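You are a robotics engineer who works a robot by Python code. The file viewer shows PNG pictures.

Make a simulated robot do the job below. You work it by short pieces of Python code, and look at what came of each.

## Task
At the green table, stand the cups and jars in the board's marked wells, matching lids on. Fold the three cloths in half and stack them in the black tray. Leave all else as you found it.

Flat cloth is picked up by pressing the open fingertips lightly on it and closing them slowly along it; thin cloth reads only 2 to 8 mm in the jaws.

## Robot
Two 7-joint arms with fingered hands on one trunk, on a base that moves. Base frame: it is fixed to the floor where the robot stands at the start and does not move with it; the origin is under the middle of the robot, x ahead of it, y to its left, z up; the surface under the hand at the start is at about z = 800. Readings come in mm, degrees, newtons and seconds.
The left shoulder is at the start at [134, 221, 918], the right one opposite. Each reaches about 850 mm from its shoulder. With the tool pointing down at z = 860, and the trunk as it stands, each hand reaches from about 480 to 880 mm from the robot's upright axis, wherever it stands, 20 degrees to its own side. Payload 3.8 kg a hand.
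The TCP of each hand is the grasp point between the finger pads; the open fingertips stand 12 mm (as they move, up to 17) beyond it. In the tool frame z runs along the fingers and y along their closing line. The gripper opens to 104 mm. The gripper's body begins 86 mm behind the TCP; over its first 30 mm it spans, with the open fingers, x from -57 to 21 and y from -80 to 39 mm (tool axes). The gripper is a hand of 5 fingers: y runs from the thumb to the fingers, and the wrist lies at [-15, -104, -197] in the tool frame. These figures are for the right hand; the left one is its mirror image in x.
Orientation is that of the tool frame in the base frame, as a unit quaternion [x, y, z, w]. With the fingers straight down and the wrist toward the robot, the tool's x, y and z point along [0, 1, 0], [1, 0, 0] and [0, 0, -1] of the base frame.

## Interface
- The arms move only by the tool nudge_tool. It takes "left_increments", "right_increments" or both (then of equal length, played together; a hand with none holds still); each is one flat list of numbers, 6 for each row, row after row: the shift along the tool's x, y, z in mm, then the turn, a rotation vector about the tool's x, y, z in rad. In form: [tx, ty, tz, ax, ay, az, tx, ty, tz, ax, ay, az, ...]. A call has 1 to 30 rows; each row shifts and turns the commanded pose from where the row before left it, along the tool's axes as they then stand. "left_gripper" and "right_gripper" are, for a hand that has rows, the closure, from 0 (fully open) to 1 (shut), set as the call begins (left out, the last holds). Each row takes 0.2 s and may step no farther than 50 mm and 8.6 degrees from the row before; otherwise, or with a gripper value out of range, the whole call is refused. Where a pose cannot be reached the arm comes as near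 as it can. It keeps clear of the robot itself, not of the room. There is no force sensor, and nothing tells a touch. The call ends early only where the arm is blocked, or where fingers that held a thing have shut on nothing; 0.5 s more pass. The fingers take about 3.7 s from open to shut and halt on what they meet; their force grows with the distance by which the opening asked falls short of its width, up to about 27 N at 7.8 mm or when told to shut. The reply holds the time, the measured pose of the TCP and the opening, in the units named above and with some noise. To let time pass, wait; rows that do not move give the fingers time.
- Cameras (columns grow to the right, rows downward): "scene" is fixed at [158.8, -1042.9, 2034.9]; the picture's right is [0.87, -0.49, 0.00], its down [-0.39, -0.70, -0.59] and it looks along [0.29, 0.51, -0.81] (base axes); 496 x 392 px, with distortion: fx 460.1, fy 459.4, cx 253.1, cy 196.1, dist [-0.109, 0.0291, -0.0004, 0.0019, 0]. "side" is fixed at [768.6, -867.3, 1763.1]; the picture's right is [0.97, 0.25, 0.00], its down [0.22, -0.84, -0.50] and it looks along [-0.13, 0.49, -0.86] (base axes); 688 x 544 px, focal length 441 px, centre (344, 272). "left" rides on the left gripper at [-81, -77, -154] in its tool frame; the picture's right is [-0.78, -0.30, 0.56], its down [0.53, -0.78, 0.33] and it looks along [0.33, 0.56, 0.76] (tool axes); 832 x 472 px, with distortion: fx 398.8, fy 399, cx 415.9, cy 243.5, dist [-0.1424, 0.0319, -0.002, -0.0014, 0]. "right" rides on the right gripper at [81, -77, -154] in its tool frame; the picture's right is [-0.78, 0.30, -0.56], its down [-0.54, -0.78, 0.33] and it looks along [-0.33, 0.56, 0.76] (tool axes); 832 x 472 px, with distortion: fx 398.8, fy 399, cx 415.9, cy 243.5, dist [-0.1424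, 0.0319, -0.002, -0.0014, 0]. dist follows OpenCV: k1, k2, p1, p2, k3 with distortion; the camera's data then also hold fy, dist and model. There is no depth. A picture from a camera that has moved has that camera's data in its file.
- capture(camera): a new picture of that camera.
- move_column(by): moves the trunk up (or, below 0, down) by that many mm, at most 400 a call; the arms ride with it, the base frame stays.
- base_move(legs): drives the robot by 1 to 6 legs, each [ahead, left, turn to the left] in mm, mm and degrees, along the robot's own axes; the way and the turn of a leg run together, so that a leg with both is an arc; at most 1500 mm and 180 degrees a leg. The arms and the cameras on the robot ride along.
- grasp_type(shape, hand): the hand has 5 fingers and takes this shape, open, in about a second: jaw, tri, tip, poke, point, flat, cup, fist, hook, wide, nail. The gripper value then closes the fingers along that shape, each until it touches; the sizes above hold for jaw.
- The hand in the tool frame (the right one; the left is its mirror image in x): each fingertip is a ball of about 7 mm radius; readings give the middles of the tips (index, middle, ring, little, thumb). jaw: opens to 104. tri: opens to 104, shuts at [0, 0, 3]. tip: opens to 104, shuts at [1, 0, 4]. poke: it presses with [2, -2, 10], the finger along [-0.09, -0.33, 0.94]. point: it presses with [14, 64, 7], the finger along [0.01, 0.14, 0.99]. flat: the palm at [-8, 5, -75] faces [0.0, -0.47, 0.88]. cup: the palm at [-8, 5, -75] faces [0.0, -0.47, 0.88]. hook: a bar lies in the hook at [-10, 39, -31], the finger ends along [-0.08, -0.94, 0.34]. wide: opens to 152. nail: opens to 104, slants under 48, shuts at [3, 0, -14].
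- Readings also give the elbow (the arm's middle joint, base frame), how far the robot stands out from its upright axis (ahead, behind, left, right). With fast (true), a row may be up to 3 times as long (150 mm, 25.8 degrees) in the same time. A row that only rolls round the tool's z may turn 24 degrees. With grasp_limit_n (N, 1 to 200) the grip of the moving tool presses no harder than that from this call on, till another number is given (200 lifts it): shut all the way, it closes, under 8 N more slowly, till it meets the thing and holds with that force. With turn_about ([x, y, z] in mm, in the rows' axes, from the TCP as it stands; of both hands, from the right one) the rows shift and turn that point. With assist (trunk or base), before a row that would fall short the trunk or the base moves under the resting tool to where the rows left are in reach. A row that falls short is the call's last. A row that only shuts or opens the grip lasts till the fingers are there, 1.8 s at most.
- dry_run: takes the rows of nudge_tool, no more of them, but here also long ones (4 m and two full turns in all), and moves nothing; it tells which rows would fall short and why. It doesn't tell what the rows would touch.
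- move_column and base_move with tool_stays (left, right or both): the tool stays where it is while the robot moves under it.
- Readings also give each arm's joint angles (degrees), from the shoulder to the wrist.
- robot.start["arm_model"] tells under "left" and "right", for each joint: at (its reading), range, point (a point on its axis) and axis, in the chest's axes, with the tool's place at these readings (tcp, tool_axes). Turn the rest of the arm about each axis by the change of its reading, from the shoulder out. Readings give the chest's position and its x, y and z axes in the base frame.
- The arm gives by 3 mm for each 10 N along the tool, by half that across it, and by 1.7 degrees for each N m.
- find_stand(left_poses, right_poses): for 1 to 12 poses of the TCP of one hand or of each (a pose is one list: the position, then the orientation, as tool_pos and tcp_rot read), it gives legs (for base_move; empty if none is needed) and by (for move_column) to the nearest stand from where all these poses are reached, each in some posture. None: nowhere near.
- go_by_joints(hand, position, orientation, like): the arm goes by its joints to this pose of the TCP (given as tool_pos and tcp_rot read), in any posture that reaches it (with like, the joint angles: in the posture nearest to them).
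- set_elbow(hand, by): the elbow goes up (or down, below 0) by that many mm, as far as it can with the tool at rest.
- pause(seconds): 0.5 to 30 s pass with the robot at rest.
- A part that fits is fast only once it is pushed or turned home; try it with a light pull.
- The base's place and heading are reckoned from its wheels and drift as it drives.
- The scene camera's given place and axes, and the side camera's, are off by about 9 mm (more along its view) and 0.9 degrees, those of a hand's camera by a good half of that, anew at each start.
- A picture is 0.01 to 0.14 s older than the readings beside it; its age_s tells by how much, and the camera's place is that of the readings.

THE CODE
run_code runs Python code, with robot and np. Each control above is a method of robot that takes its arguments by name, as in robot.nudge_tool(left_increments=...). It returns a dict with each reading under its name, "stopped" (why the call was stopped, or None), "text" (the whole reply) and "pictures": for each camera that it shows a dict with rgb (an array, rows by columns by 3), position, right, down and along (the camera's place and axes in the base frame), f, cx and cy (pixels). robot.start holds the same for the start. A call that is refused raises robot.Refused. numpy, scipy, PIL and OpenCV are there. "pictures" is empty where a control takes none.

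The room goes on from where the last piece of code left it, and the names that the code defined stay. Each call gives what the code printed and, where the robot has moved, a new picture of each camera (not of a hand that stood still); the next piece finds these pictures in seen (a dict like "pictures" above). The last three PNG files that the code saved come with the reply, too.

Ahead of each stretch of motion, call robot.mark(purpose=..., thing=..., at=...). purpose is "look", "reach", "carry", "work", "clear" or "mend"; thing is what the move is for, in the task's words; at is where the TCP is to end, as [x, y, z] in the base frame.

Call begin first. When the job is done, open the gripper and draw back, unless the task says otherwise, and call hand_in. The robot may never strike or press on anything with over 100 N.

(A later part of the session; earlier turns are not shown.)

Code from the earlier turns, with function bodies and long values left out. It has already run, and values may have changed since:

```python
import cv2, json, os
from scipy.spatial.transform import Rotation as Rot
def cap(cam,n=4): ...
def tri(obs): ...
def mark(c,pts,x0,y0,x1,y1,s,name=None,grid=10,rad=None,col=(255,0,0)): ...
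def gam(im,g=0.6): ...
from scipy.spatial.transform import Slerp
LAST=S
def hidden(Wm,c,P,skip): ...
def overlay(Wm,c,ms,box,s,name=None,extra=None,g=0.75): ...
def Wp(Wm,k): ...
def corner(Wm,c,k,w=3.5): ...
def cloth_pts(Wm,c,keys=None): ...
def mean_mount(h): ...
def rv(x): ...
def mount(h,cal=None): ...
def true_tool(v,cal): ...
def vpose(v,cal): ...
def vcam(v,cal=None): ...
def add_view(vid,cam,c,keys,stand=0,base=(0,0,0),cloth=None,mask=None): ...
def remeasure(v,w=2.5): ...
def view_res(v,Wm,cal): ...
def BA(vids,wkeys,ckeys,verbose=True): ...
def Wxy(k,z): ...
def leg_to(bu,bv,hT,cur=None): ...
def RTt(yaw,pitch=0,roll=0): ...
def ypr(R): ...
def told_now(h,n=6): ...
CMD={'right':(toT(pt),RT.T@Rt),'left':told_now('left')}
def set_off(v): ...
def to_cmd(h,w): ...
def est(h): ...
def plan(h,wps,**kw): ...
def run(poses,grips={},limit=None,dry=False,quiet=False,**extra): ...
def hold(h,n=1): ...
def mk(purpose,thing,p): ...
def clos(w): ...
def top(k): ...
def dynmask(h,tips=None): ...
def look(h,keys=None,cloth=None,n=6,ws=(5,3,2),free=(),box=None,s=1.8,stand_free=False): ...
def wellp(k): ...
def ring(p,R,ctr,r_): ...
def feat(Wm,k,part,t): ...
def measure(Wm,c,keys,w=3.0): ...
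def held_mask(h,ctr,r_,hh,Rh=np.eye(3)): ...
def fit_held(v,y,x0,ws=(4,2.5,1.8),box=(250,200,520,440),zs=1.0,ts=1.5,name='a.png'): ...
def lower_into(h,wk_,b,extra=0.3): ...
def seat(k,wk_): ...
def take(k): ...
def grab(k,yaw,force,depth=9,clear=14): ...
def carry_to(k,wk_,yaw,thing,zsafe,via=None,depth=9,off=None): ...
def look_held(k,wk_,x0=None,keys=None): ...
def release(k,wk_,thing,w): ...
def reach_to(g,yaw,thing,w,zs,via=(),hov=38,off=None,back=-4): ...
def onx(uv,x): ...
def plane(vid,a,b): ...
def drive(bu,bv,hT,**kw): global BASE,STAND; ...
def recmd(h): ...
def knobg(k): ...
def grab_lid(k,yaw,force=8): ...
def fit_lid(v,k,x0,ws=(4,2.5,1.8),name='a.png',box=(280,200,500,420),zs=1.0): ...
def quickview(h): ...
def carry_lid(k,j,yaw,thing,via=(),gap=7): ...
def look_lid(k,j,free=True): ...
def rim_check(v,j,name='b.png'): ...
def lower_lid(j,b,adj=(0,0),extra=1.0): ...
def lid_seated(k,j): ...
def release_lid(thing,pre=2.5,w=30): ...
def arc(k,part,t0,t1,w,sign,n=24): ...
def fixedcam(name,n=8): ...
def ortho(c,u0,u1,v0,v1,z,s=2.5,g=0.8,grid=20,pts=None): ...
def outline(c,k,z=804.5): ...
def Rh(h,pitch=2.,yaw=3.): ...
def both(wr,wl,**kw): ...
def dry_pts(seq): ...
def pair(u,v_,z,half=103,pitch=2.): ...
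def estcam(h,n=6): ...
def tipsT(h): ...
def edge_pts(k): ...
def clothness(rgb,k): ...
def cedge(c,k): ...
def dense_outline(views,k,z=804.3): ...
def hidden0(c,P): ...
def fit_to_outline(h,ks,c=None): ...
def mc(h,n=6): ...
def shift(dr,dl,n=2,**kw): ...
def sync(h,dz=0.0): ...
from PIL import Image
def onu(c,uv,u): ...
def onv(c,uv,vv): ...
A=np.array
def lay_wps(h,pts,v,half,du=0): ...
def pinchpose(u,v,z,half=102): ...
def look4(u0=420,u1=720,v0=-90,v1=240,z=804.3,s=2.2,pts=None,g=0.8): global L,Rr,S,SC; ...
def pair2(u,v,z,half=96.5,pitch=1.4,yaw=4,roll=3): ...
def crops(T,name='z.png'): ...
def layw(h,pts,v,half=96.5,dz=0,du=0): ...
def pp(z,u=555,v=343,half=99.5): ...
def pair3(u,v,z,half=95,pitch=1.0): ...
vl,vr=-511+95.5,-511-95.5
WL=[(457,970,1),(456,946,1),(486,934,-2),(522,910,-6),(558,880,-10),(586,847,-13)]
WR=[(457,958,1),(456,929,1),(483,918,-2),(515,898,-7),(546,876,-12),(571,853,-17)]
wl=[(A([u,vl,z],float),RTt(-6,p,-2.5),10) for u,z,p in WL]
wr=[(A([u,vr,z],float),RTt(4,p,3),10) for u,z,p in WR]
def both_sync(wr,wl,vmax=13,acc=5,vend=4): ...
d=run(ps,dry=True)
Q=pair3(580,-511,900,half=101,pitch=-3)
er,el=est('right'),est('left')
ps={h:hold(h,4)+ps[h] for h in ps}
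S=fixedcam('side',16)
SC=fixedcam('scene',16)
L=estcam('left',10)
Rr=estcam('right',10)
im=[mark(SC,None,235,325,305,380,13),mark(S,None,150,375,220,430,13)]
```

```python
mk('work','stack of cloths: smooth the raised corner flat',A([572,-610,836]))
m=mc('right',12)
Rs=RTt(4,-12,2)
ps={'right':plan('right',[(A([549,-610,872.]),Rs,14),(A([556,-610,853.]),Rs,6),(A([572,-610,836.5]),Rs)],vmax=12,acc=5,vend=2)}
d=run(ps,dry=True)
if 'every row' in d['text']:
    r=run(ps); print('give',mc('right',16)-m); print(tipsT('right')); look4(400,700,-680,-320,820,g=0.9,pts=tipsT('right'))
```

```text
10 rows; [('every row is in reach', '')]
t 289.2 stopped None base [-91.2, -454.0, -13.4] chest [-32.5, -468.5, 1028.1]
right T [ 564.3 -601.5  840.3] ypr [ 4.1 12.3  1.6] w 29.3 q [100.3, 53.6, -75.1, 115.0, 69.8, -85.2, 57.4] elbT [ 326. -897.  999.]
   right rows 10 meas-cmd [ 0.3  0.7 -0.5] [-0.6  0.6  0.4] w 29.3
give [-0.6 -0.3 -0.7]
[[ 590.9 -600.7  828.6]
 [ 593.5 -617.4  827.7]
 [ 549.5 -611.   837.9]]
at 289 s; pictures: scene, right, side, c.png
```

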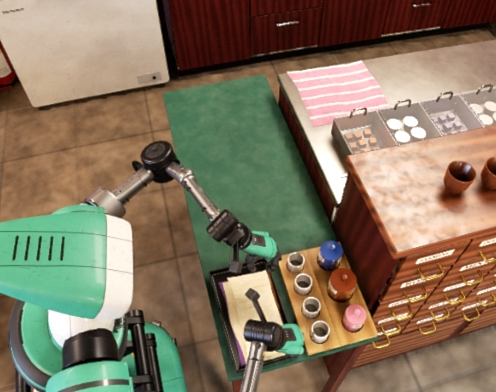

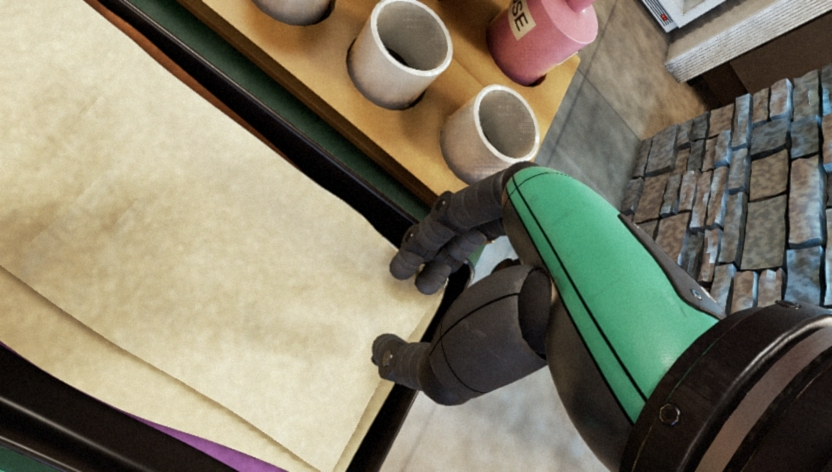

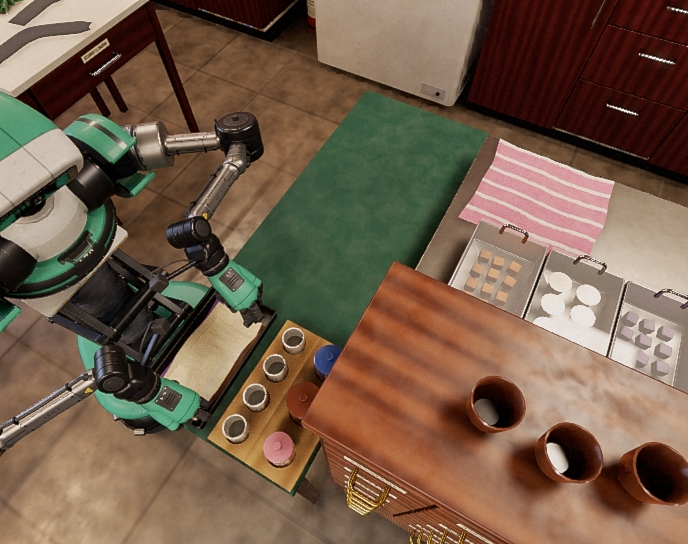

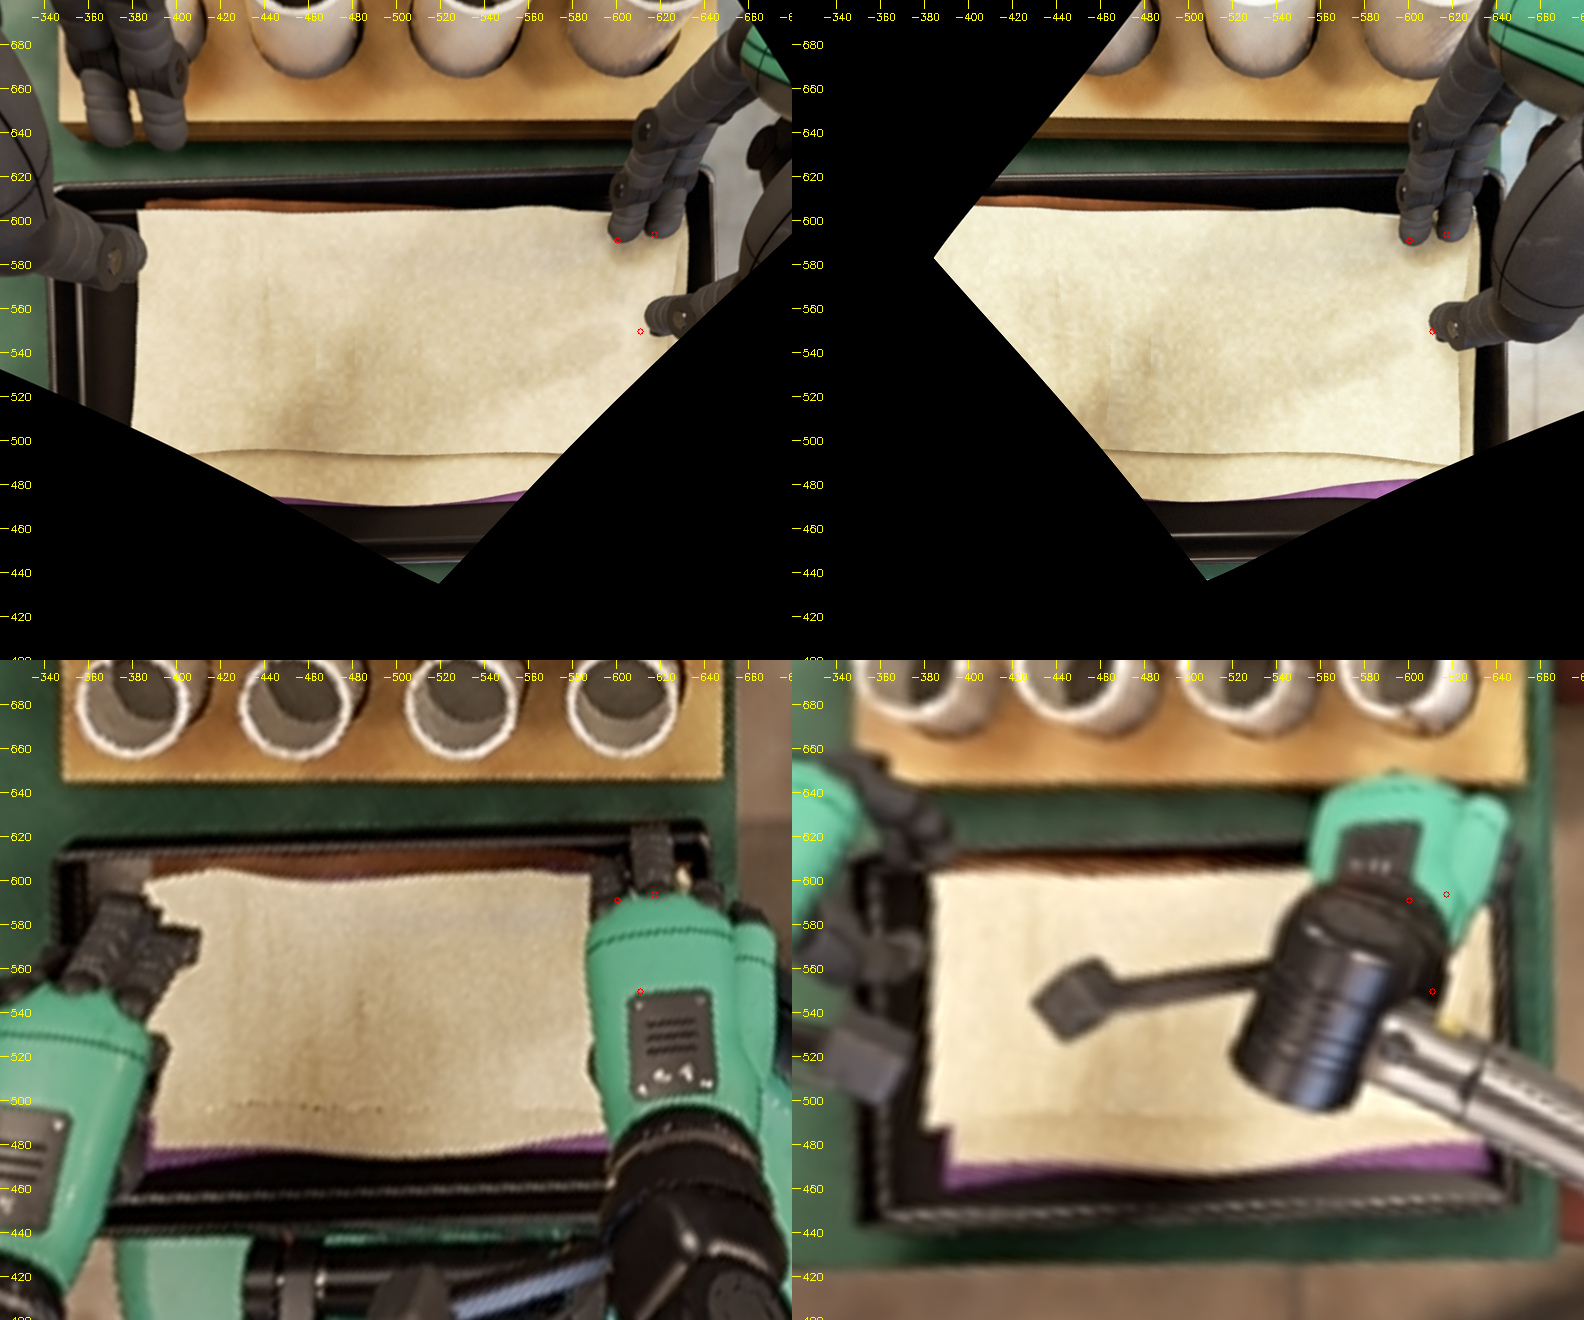

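```python
Pf={'right':(A([470,-690,1000.]),RTt(6,5,3)),'left':(A([470,-290,1000.]),RTt(-6,5,-3))}
mk('clear','stack of cloths in the black tray',Pf['right'][0])
er,el=est('right'),est('left')
ps=both([(er[0]+[-4,0,50],er[1],20),Pf['right']],[(el[0]+[-8,6,20],el[1],10),Pf['left']],vmax=26,acc=9,vend=6)
d=run(ps,dry=True)
if 'every row' in d['text']:
    r=run(ps,grips={'right':0.0,'left':0.0})
    S=fixedcam('side',16); SC=fixedcam('scene',16); L=estcam('left',8); Rr=estcam('right',8)
    Image.fromarray(np.vstack([np.hstack([ortho(c,420,860,-680,-320,820,s=1.9,g=0.8) for c in cc]) for cc in((L,Rr),(S,SC))])).save('c.png')
```

```text
12 rows; [('every row is in reach', '')]
t 292.1 stopped None base [-91.2, -454.0, -13.4] chest [-33.0, -468.4, 1028.7]
right T [ 462.9 -681.3 1006.3] ypr [ 6.5 -4.7  3. ] w 102.8 q [112.4, 82.4, -55.0, 137.1, 89.4, -87.5, 50.8] elbT [ 192.4 -967.5 1039.1]
left T [ 456.  -282.   997.3] ypr [-5.7 -4.6 -3.1] w 94.8 q [116.5, 72.3, -60.6, 138.6, 85.6, -89.8, 60.4] elbT [ 225.    32.3 1048.9]
   right rows 12 meas-cmd [1.  0.9 2. ] [-0.2  0.6  0.8] w 102.8
   left rows 12 meas-cmd [0.1 0.7 0.4] [0.2 0.3 0. ] w 94.8
at 294 s; pictures: scene, right, left, side, c.png
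```

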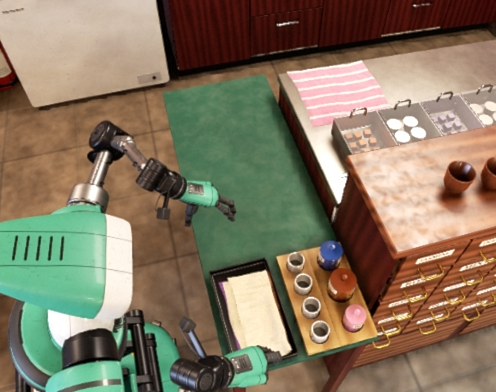

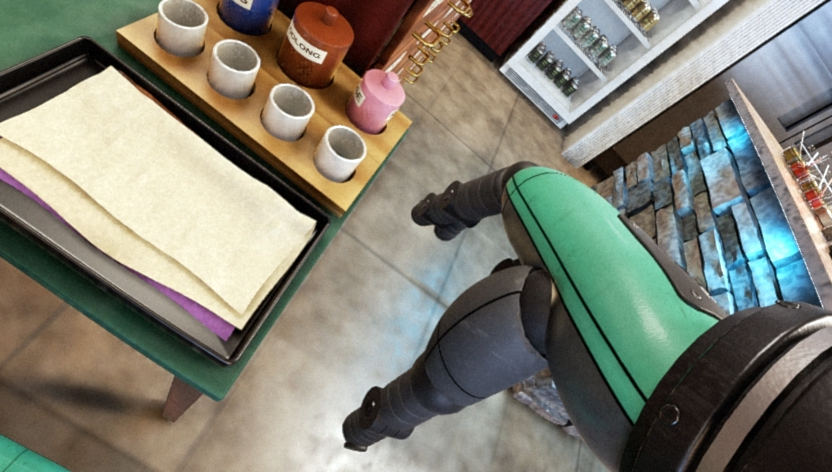

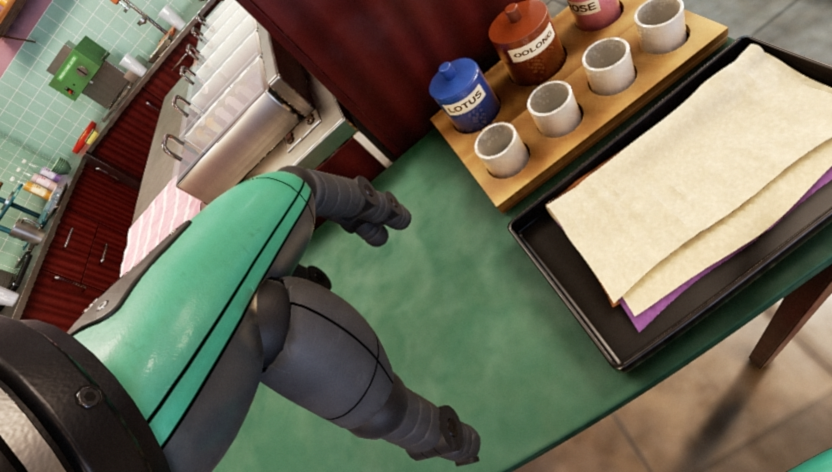

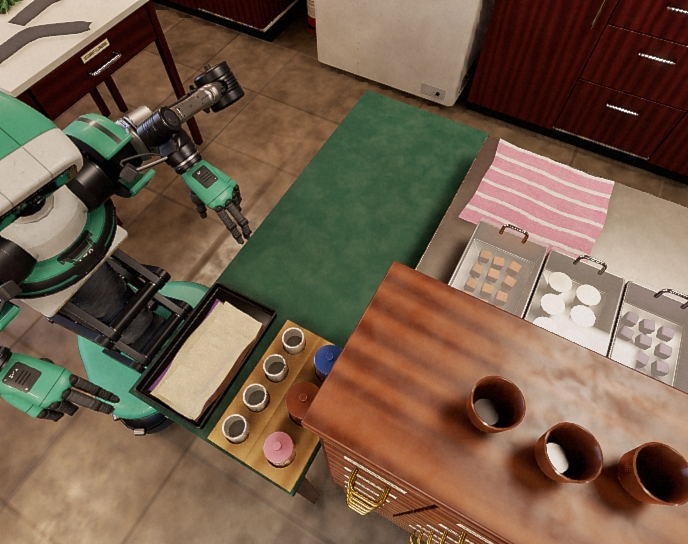

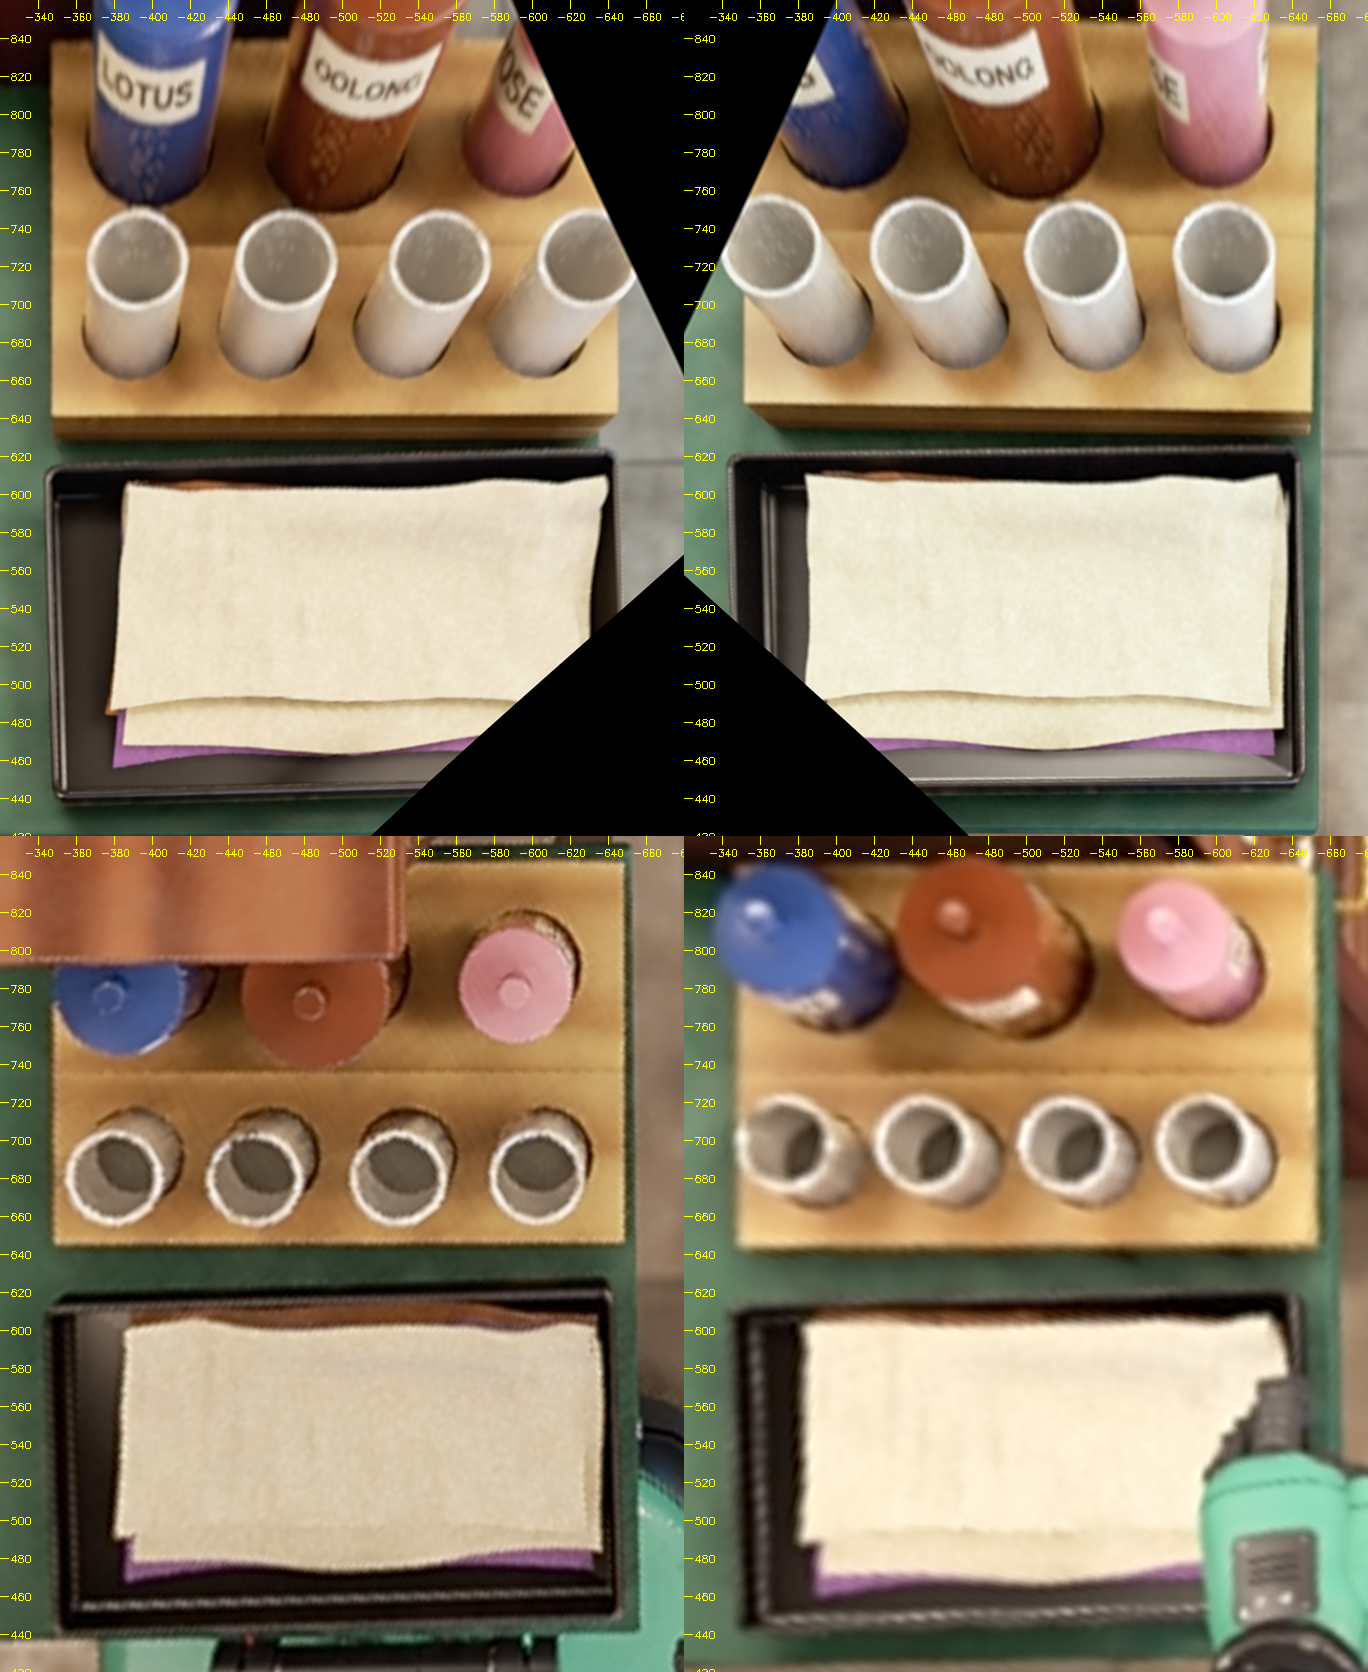

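```python
rows=[]
for n in('side','scene'):
    a=robot.start['pictures'][n]['rgb'].astype(float); b=cap(n,8)['rgb'].astype(float)
    b2=b*a.mean()/b.mean(); d=np.clip(cv2.GaussianBlur(np.abs(a-b2),(0,0),1.0)*4,0,255)
    im=np.hstack([a,b,d]).astype(np.uint8); rows.append(np.pad(im,((0,0),(0,688*3-im.shape[1]),(0,0))))
Image.fromarray(np.vstack(rows)).save('a.png')
r=robot.capture(camera='side'); print(r['left_width'],r['right_width'])
Image.fromarray(Rr['rgb']).crop((0,0,470,400)).resize((1410,1200),Image.BICUBIC).save('r.png')
```

```text
Traceback (most recent call last):
  File "code138", line 7, in <module>
    r=robot.capture(camera='side'); print(r['left_width'],r['right_width'])
                                          ~^^^^^^^^^^^^^^
KeyError: 'left_width'
at 297 s; pictures: none, as the robot has not moved
```

```python
Image.fromarray(np.vstack(rows)).save('a.png')
Image.fromarray(cap('right',6)['rgb']).crop((0,0,470,400)).resize((1410,1200),Image.BICUBIC).save('r.png')
print(LAST['left_width'],LAST['right_width'])
```

```text
94.8 102.8
at 299 s; pictures: r.png
```

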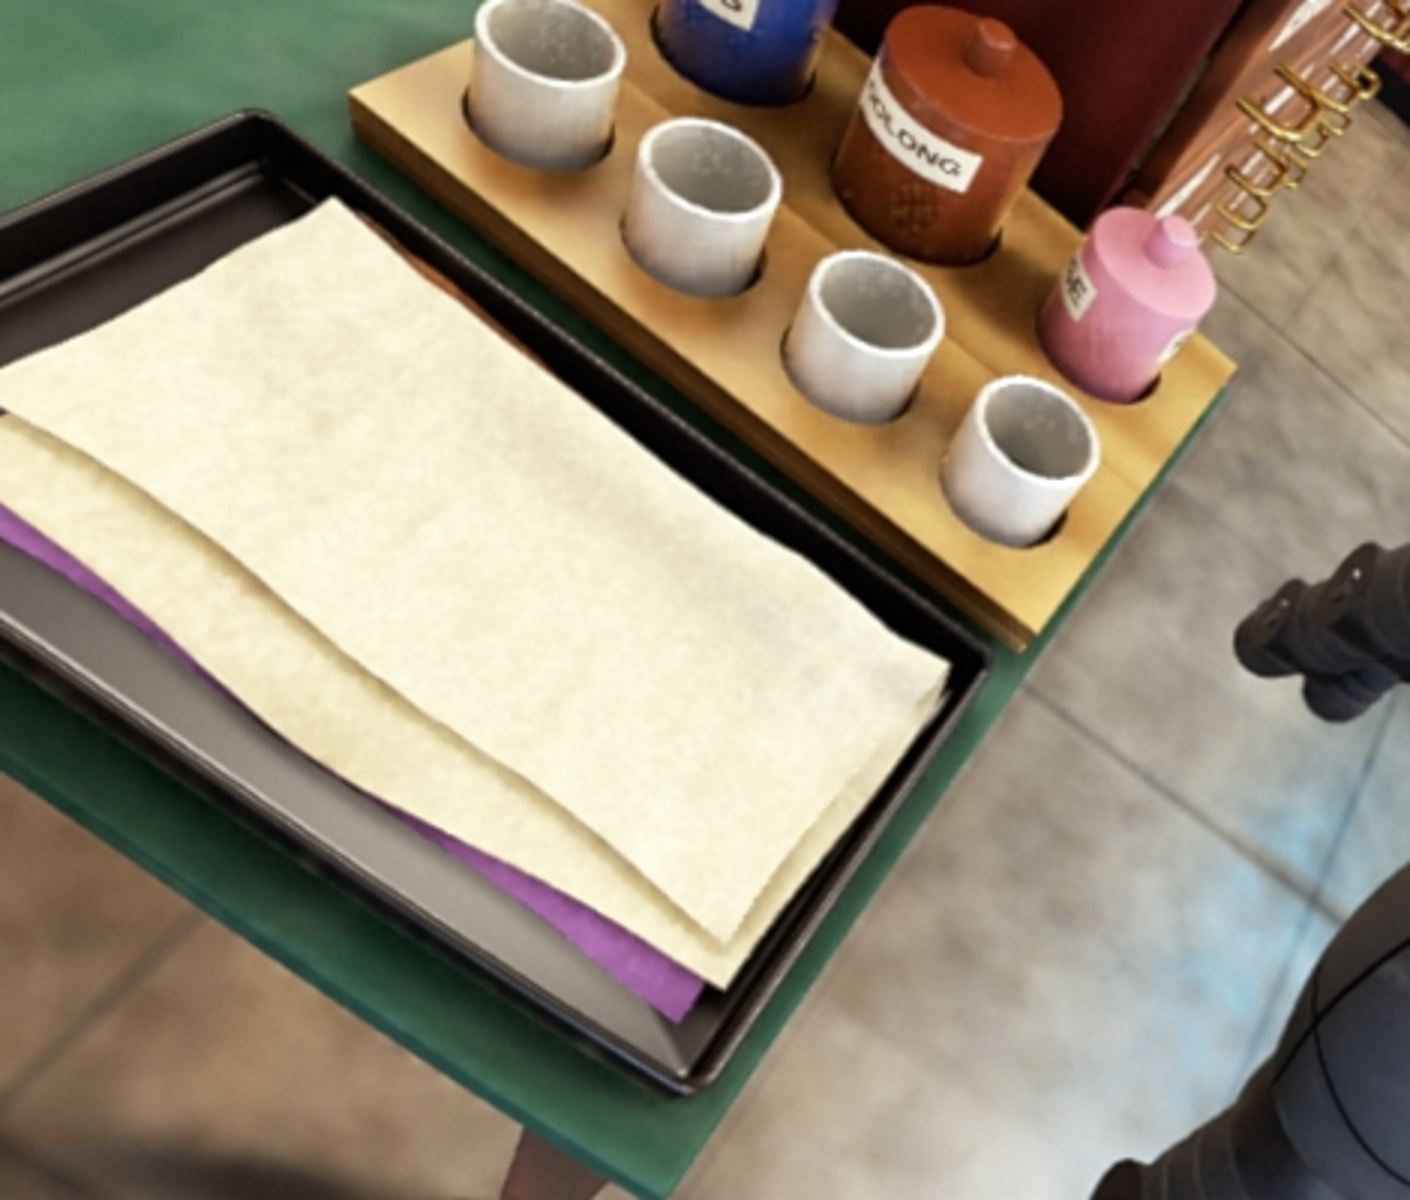

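```python
Image.fromarray(np.vstack(rows)).save('final_diff.png')
```

```text
at 299 s; pictures: none, as the robot has not moved
```

```python
im=Image.fromarray(np.vstack(rows)); print(im.size); im.resize((1600,int(1600*im.size[1]/im.size[0]))).save('d.png')
```

```text
(2064, 936)
at 299 s; pictures: d.png
```

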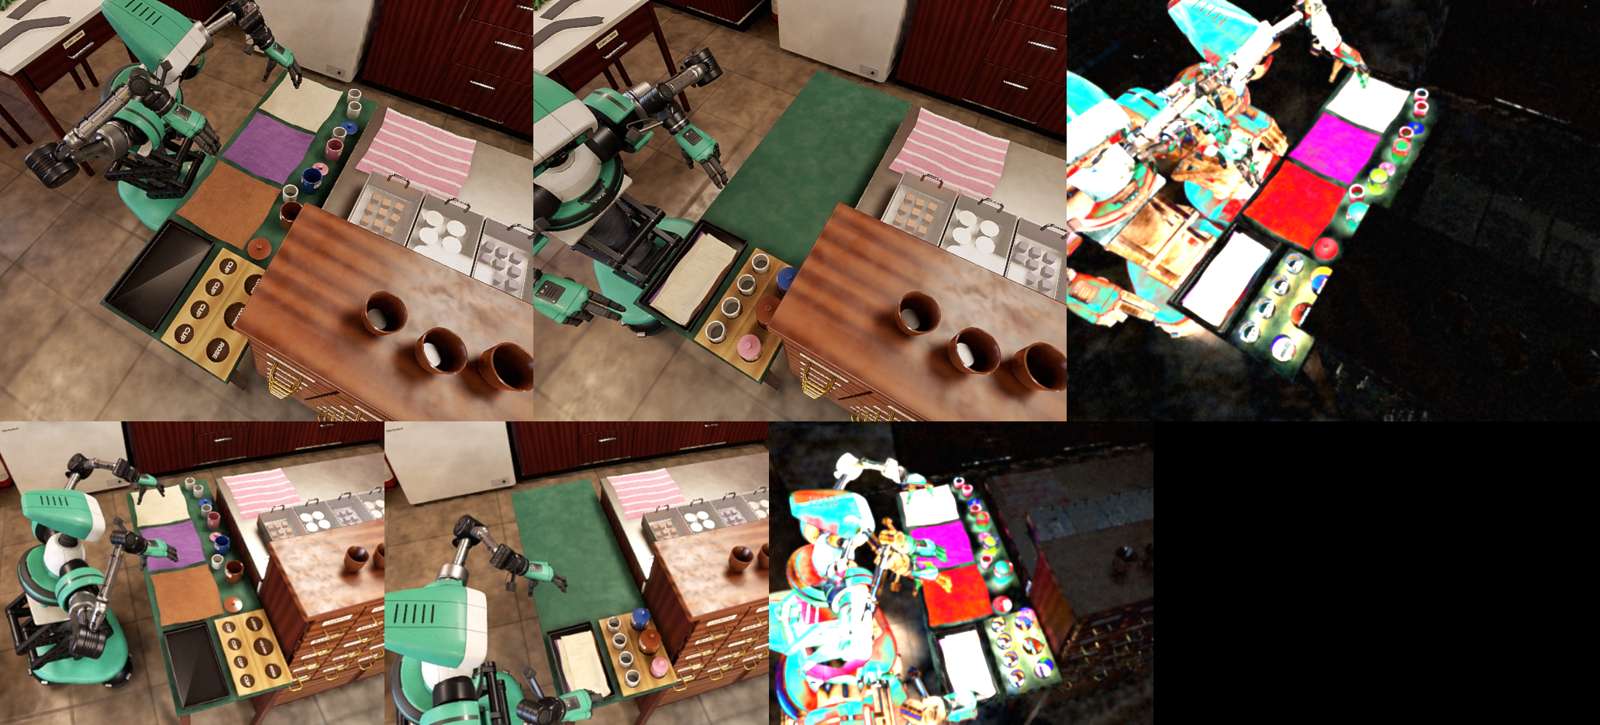

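Request:
hand_in()

```text
Handed in.
```

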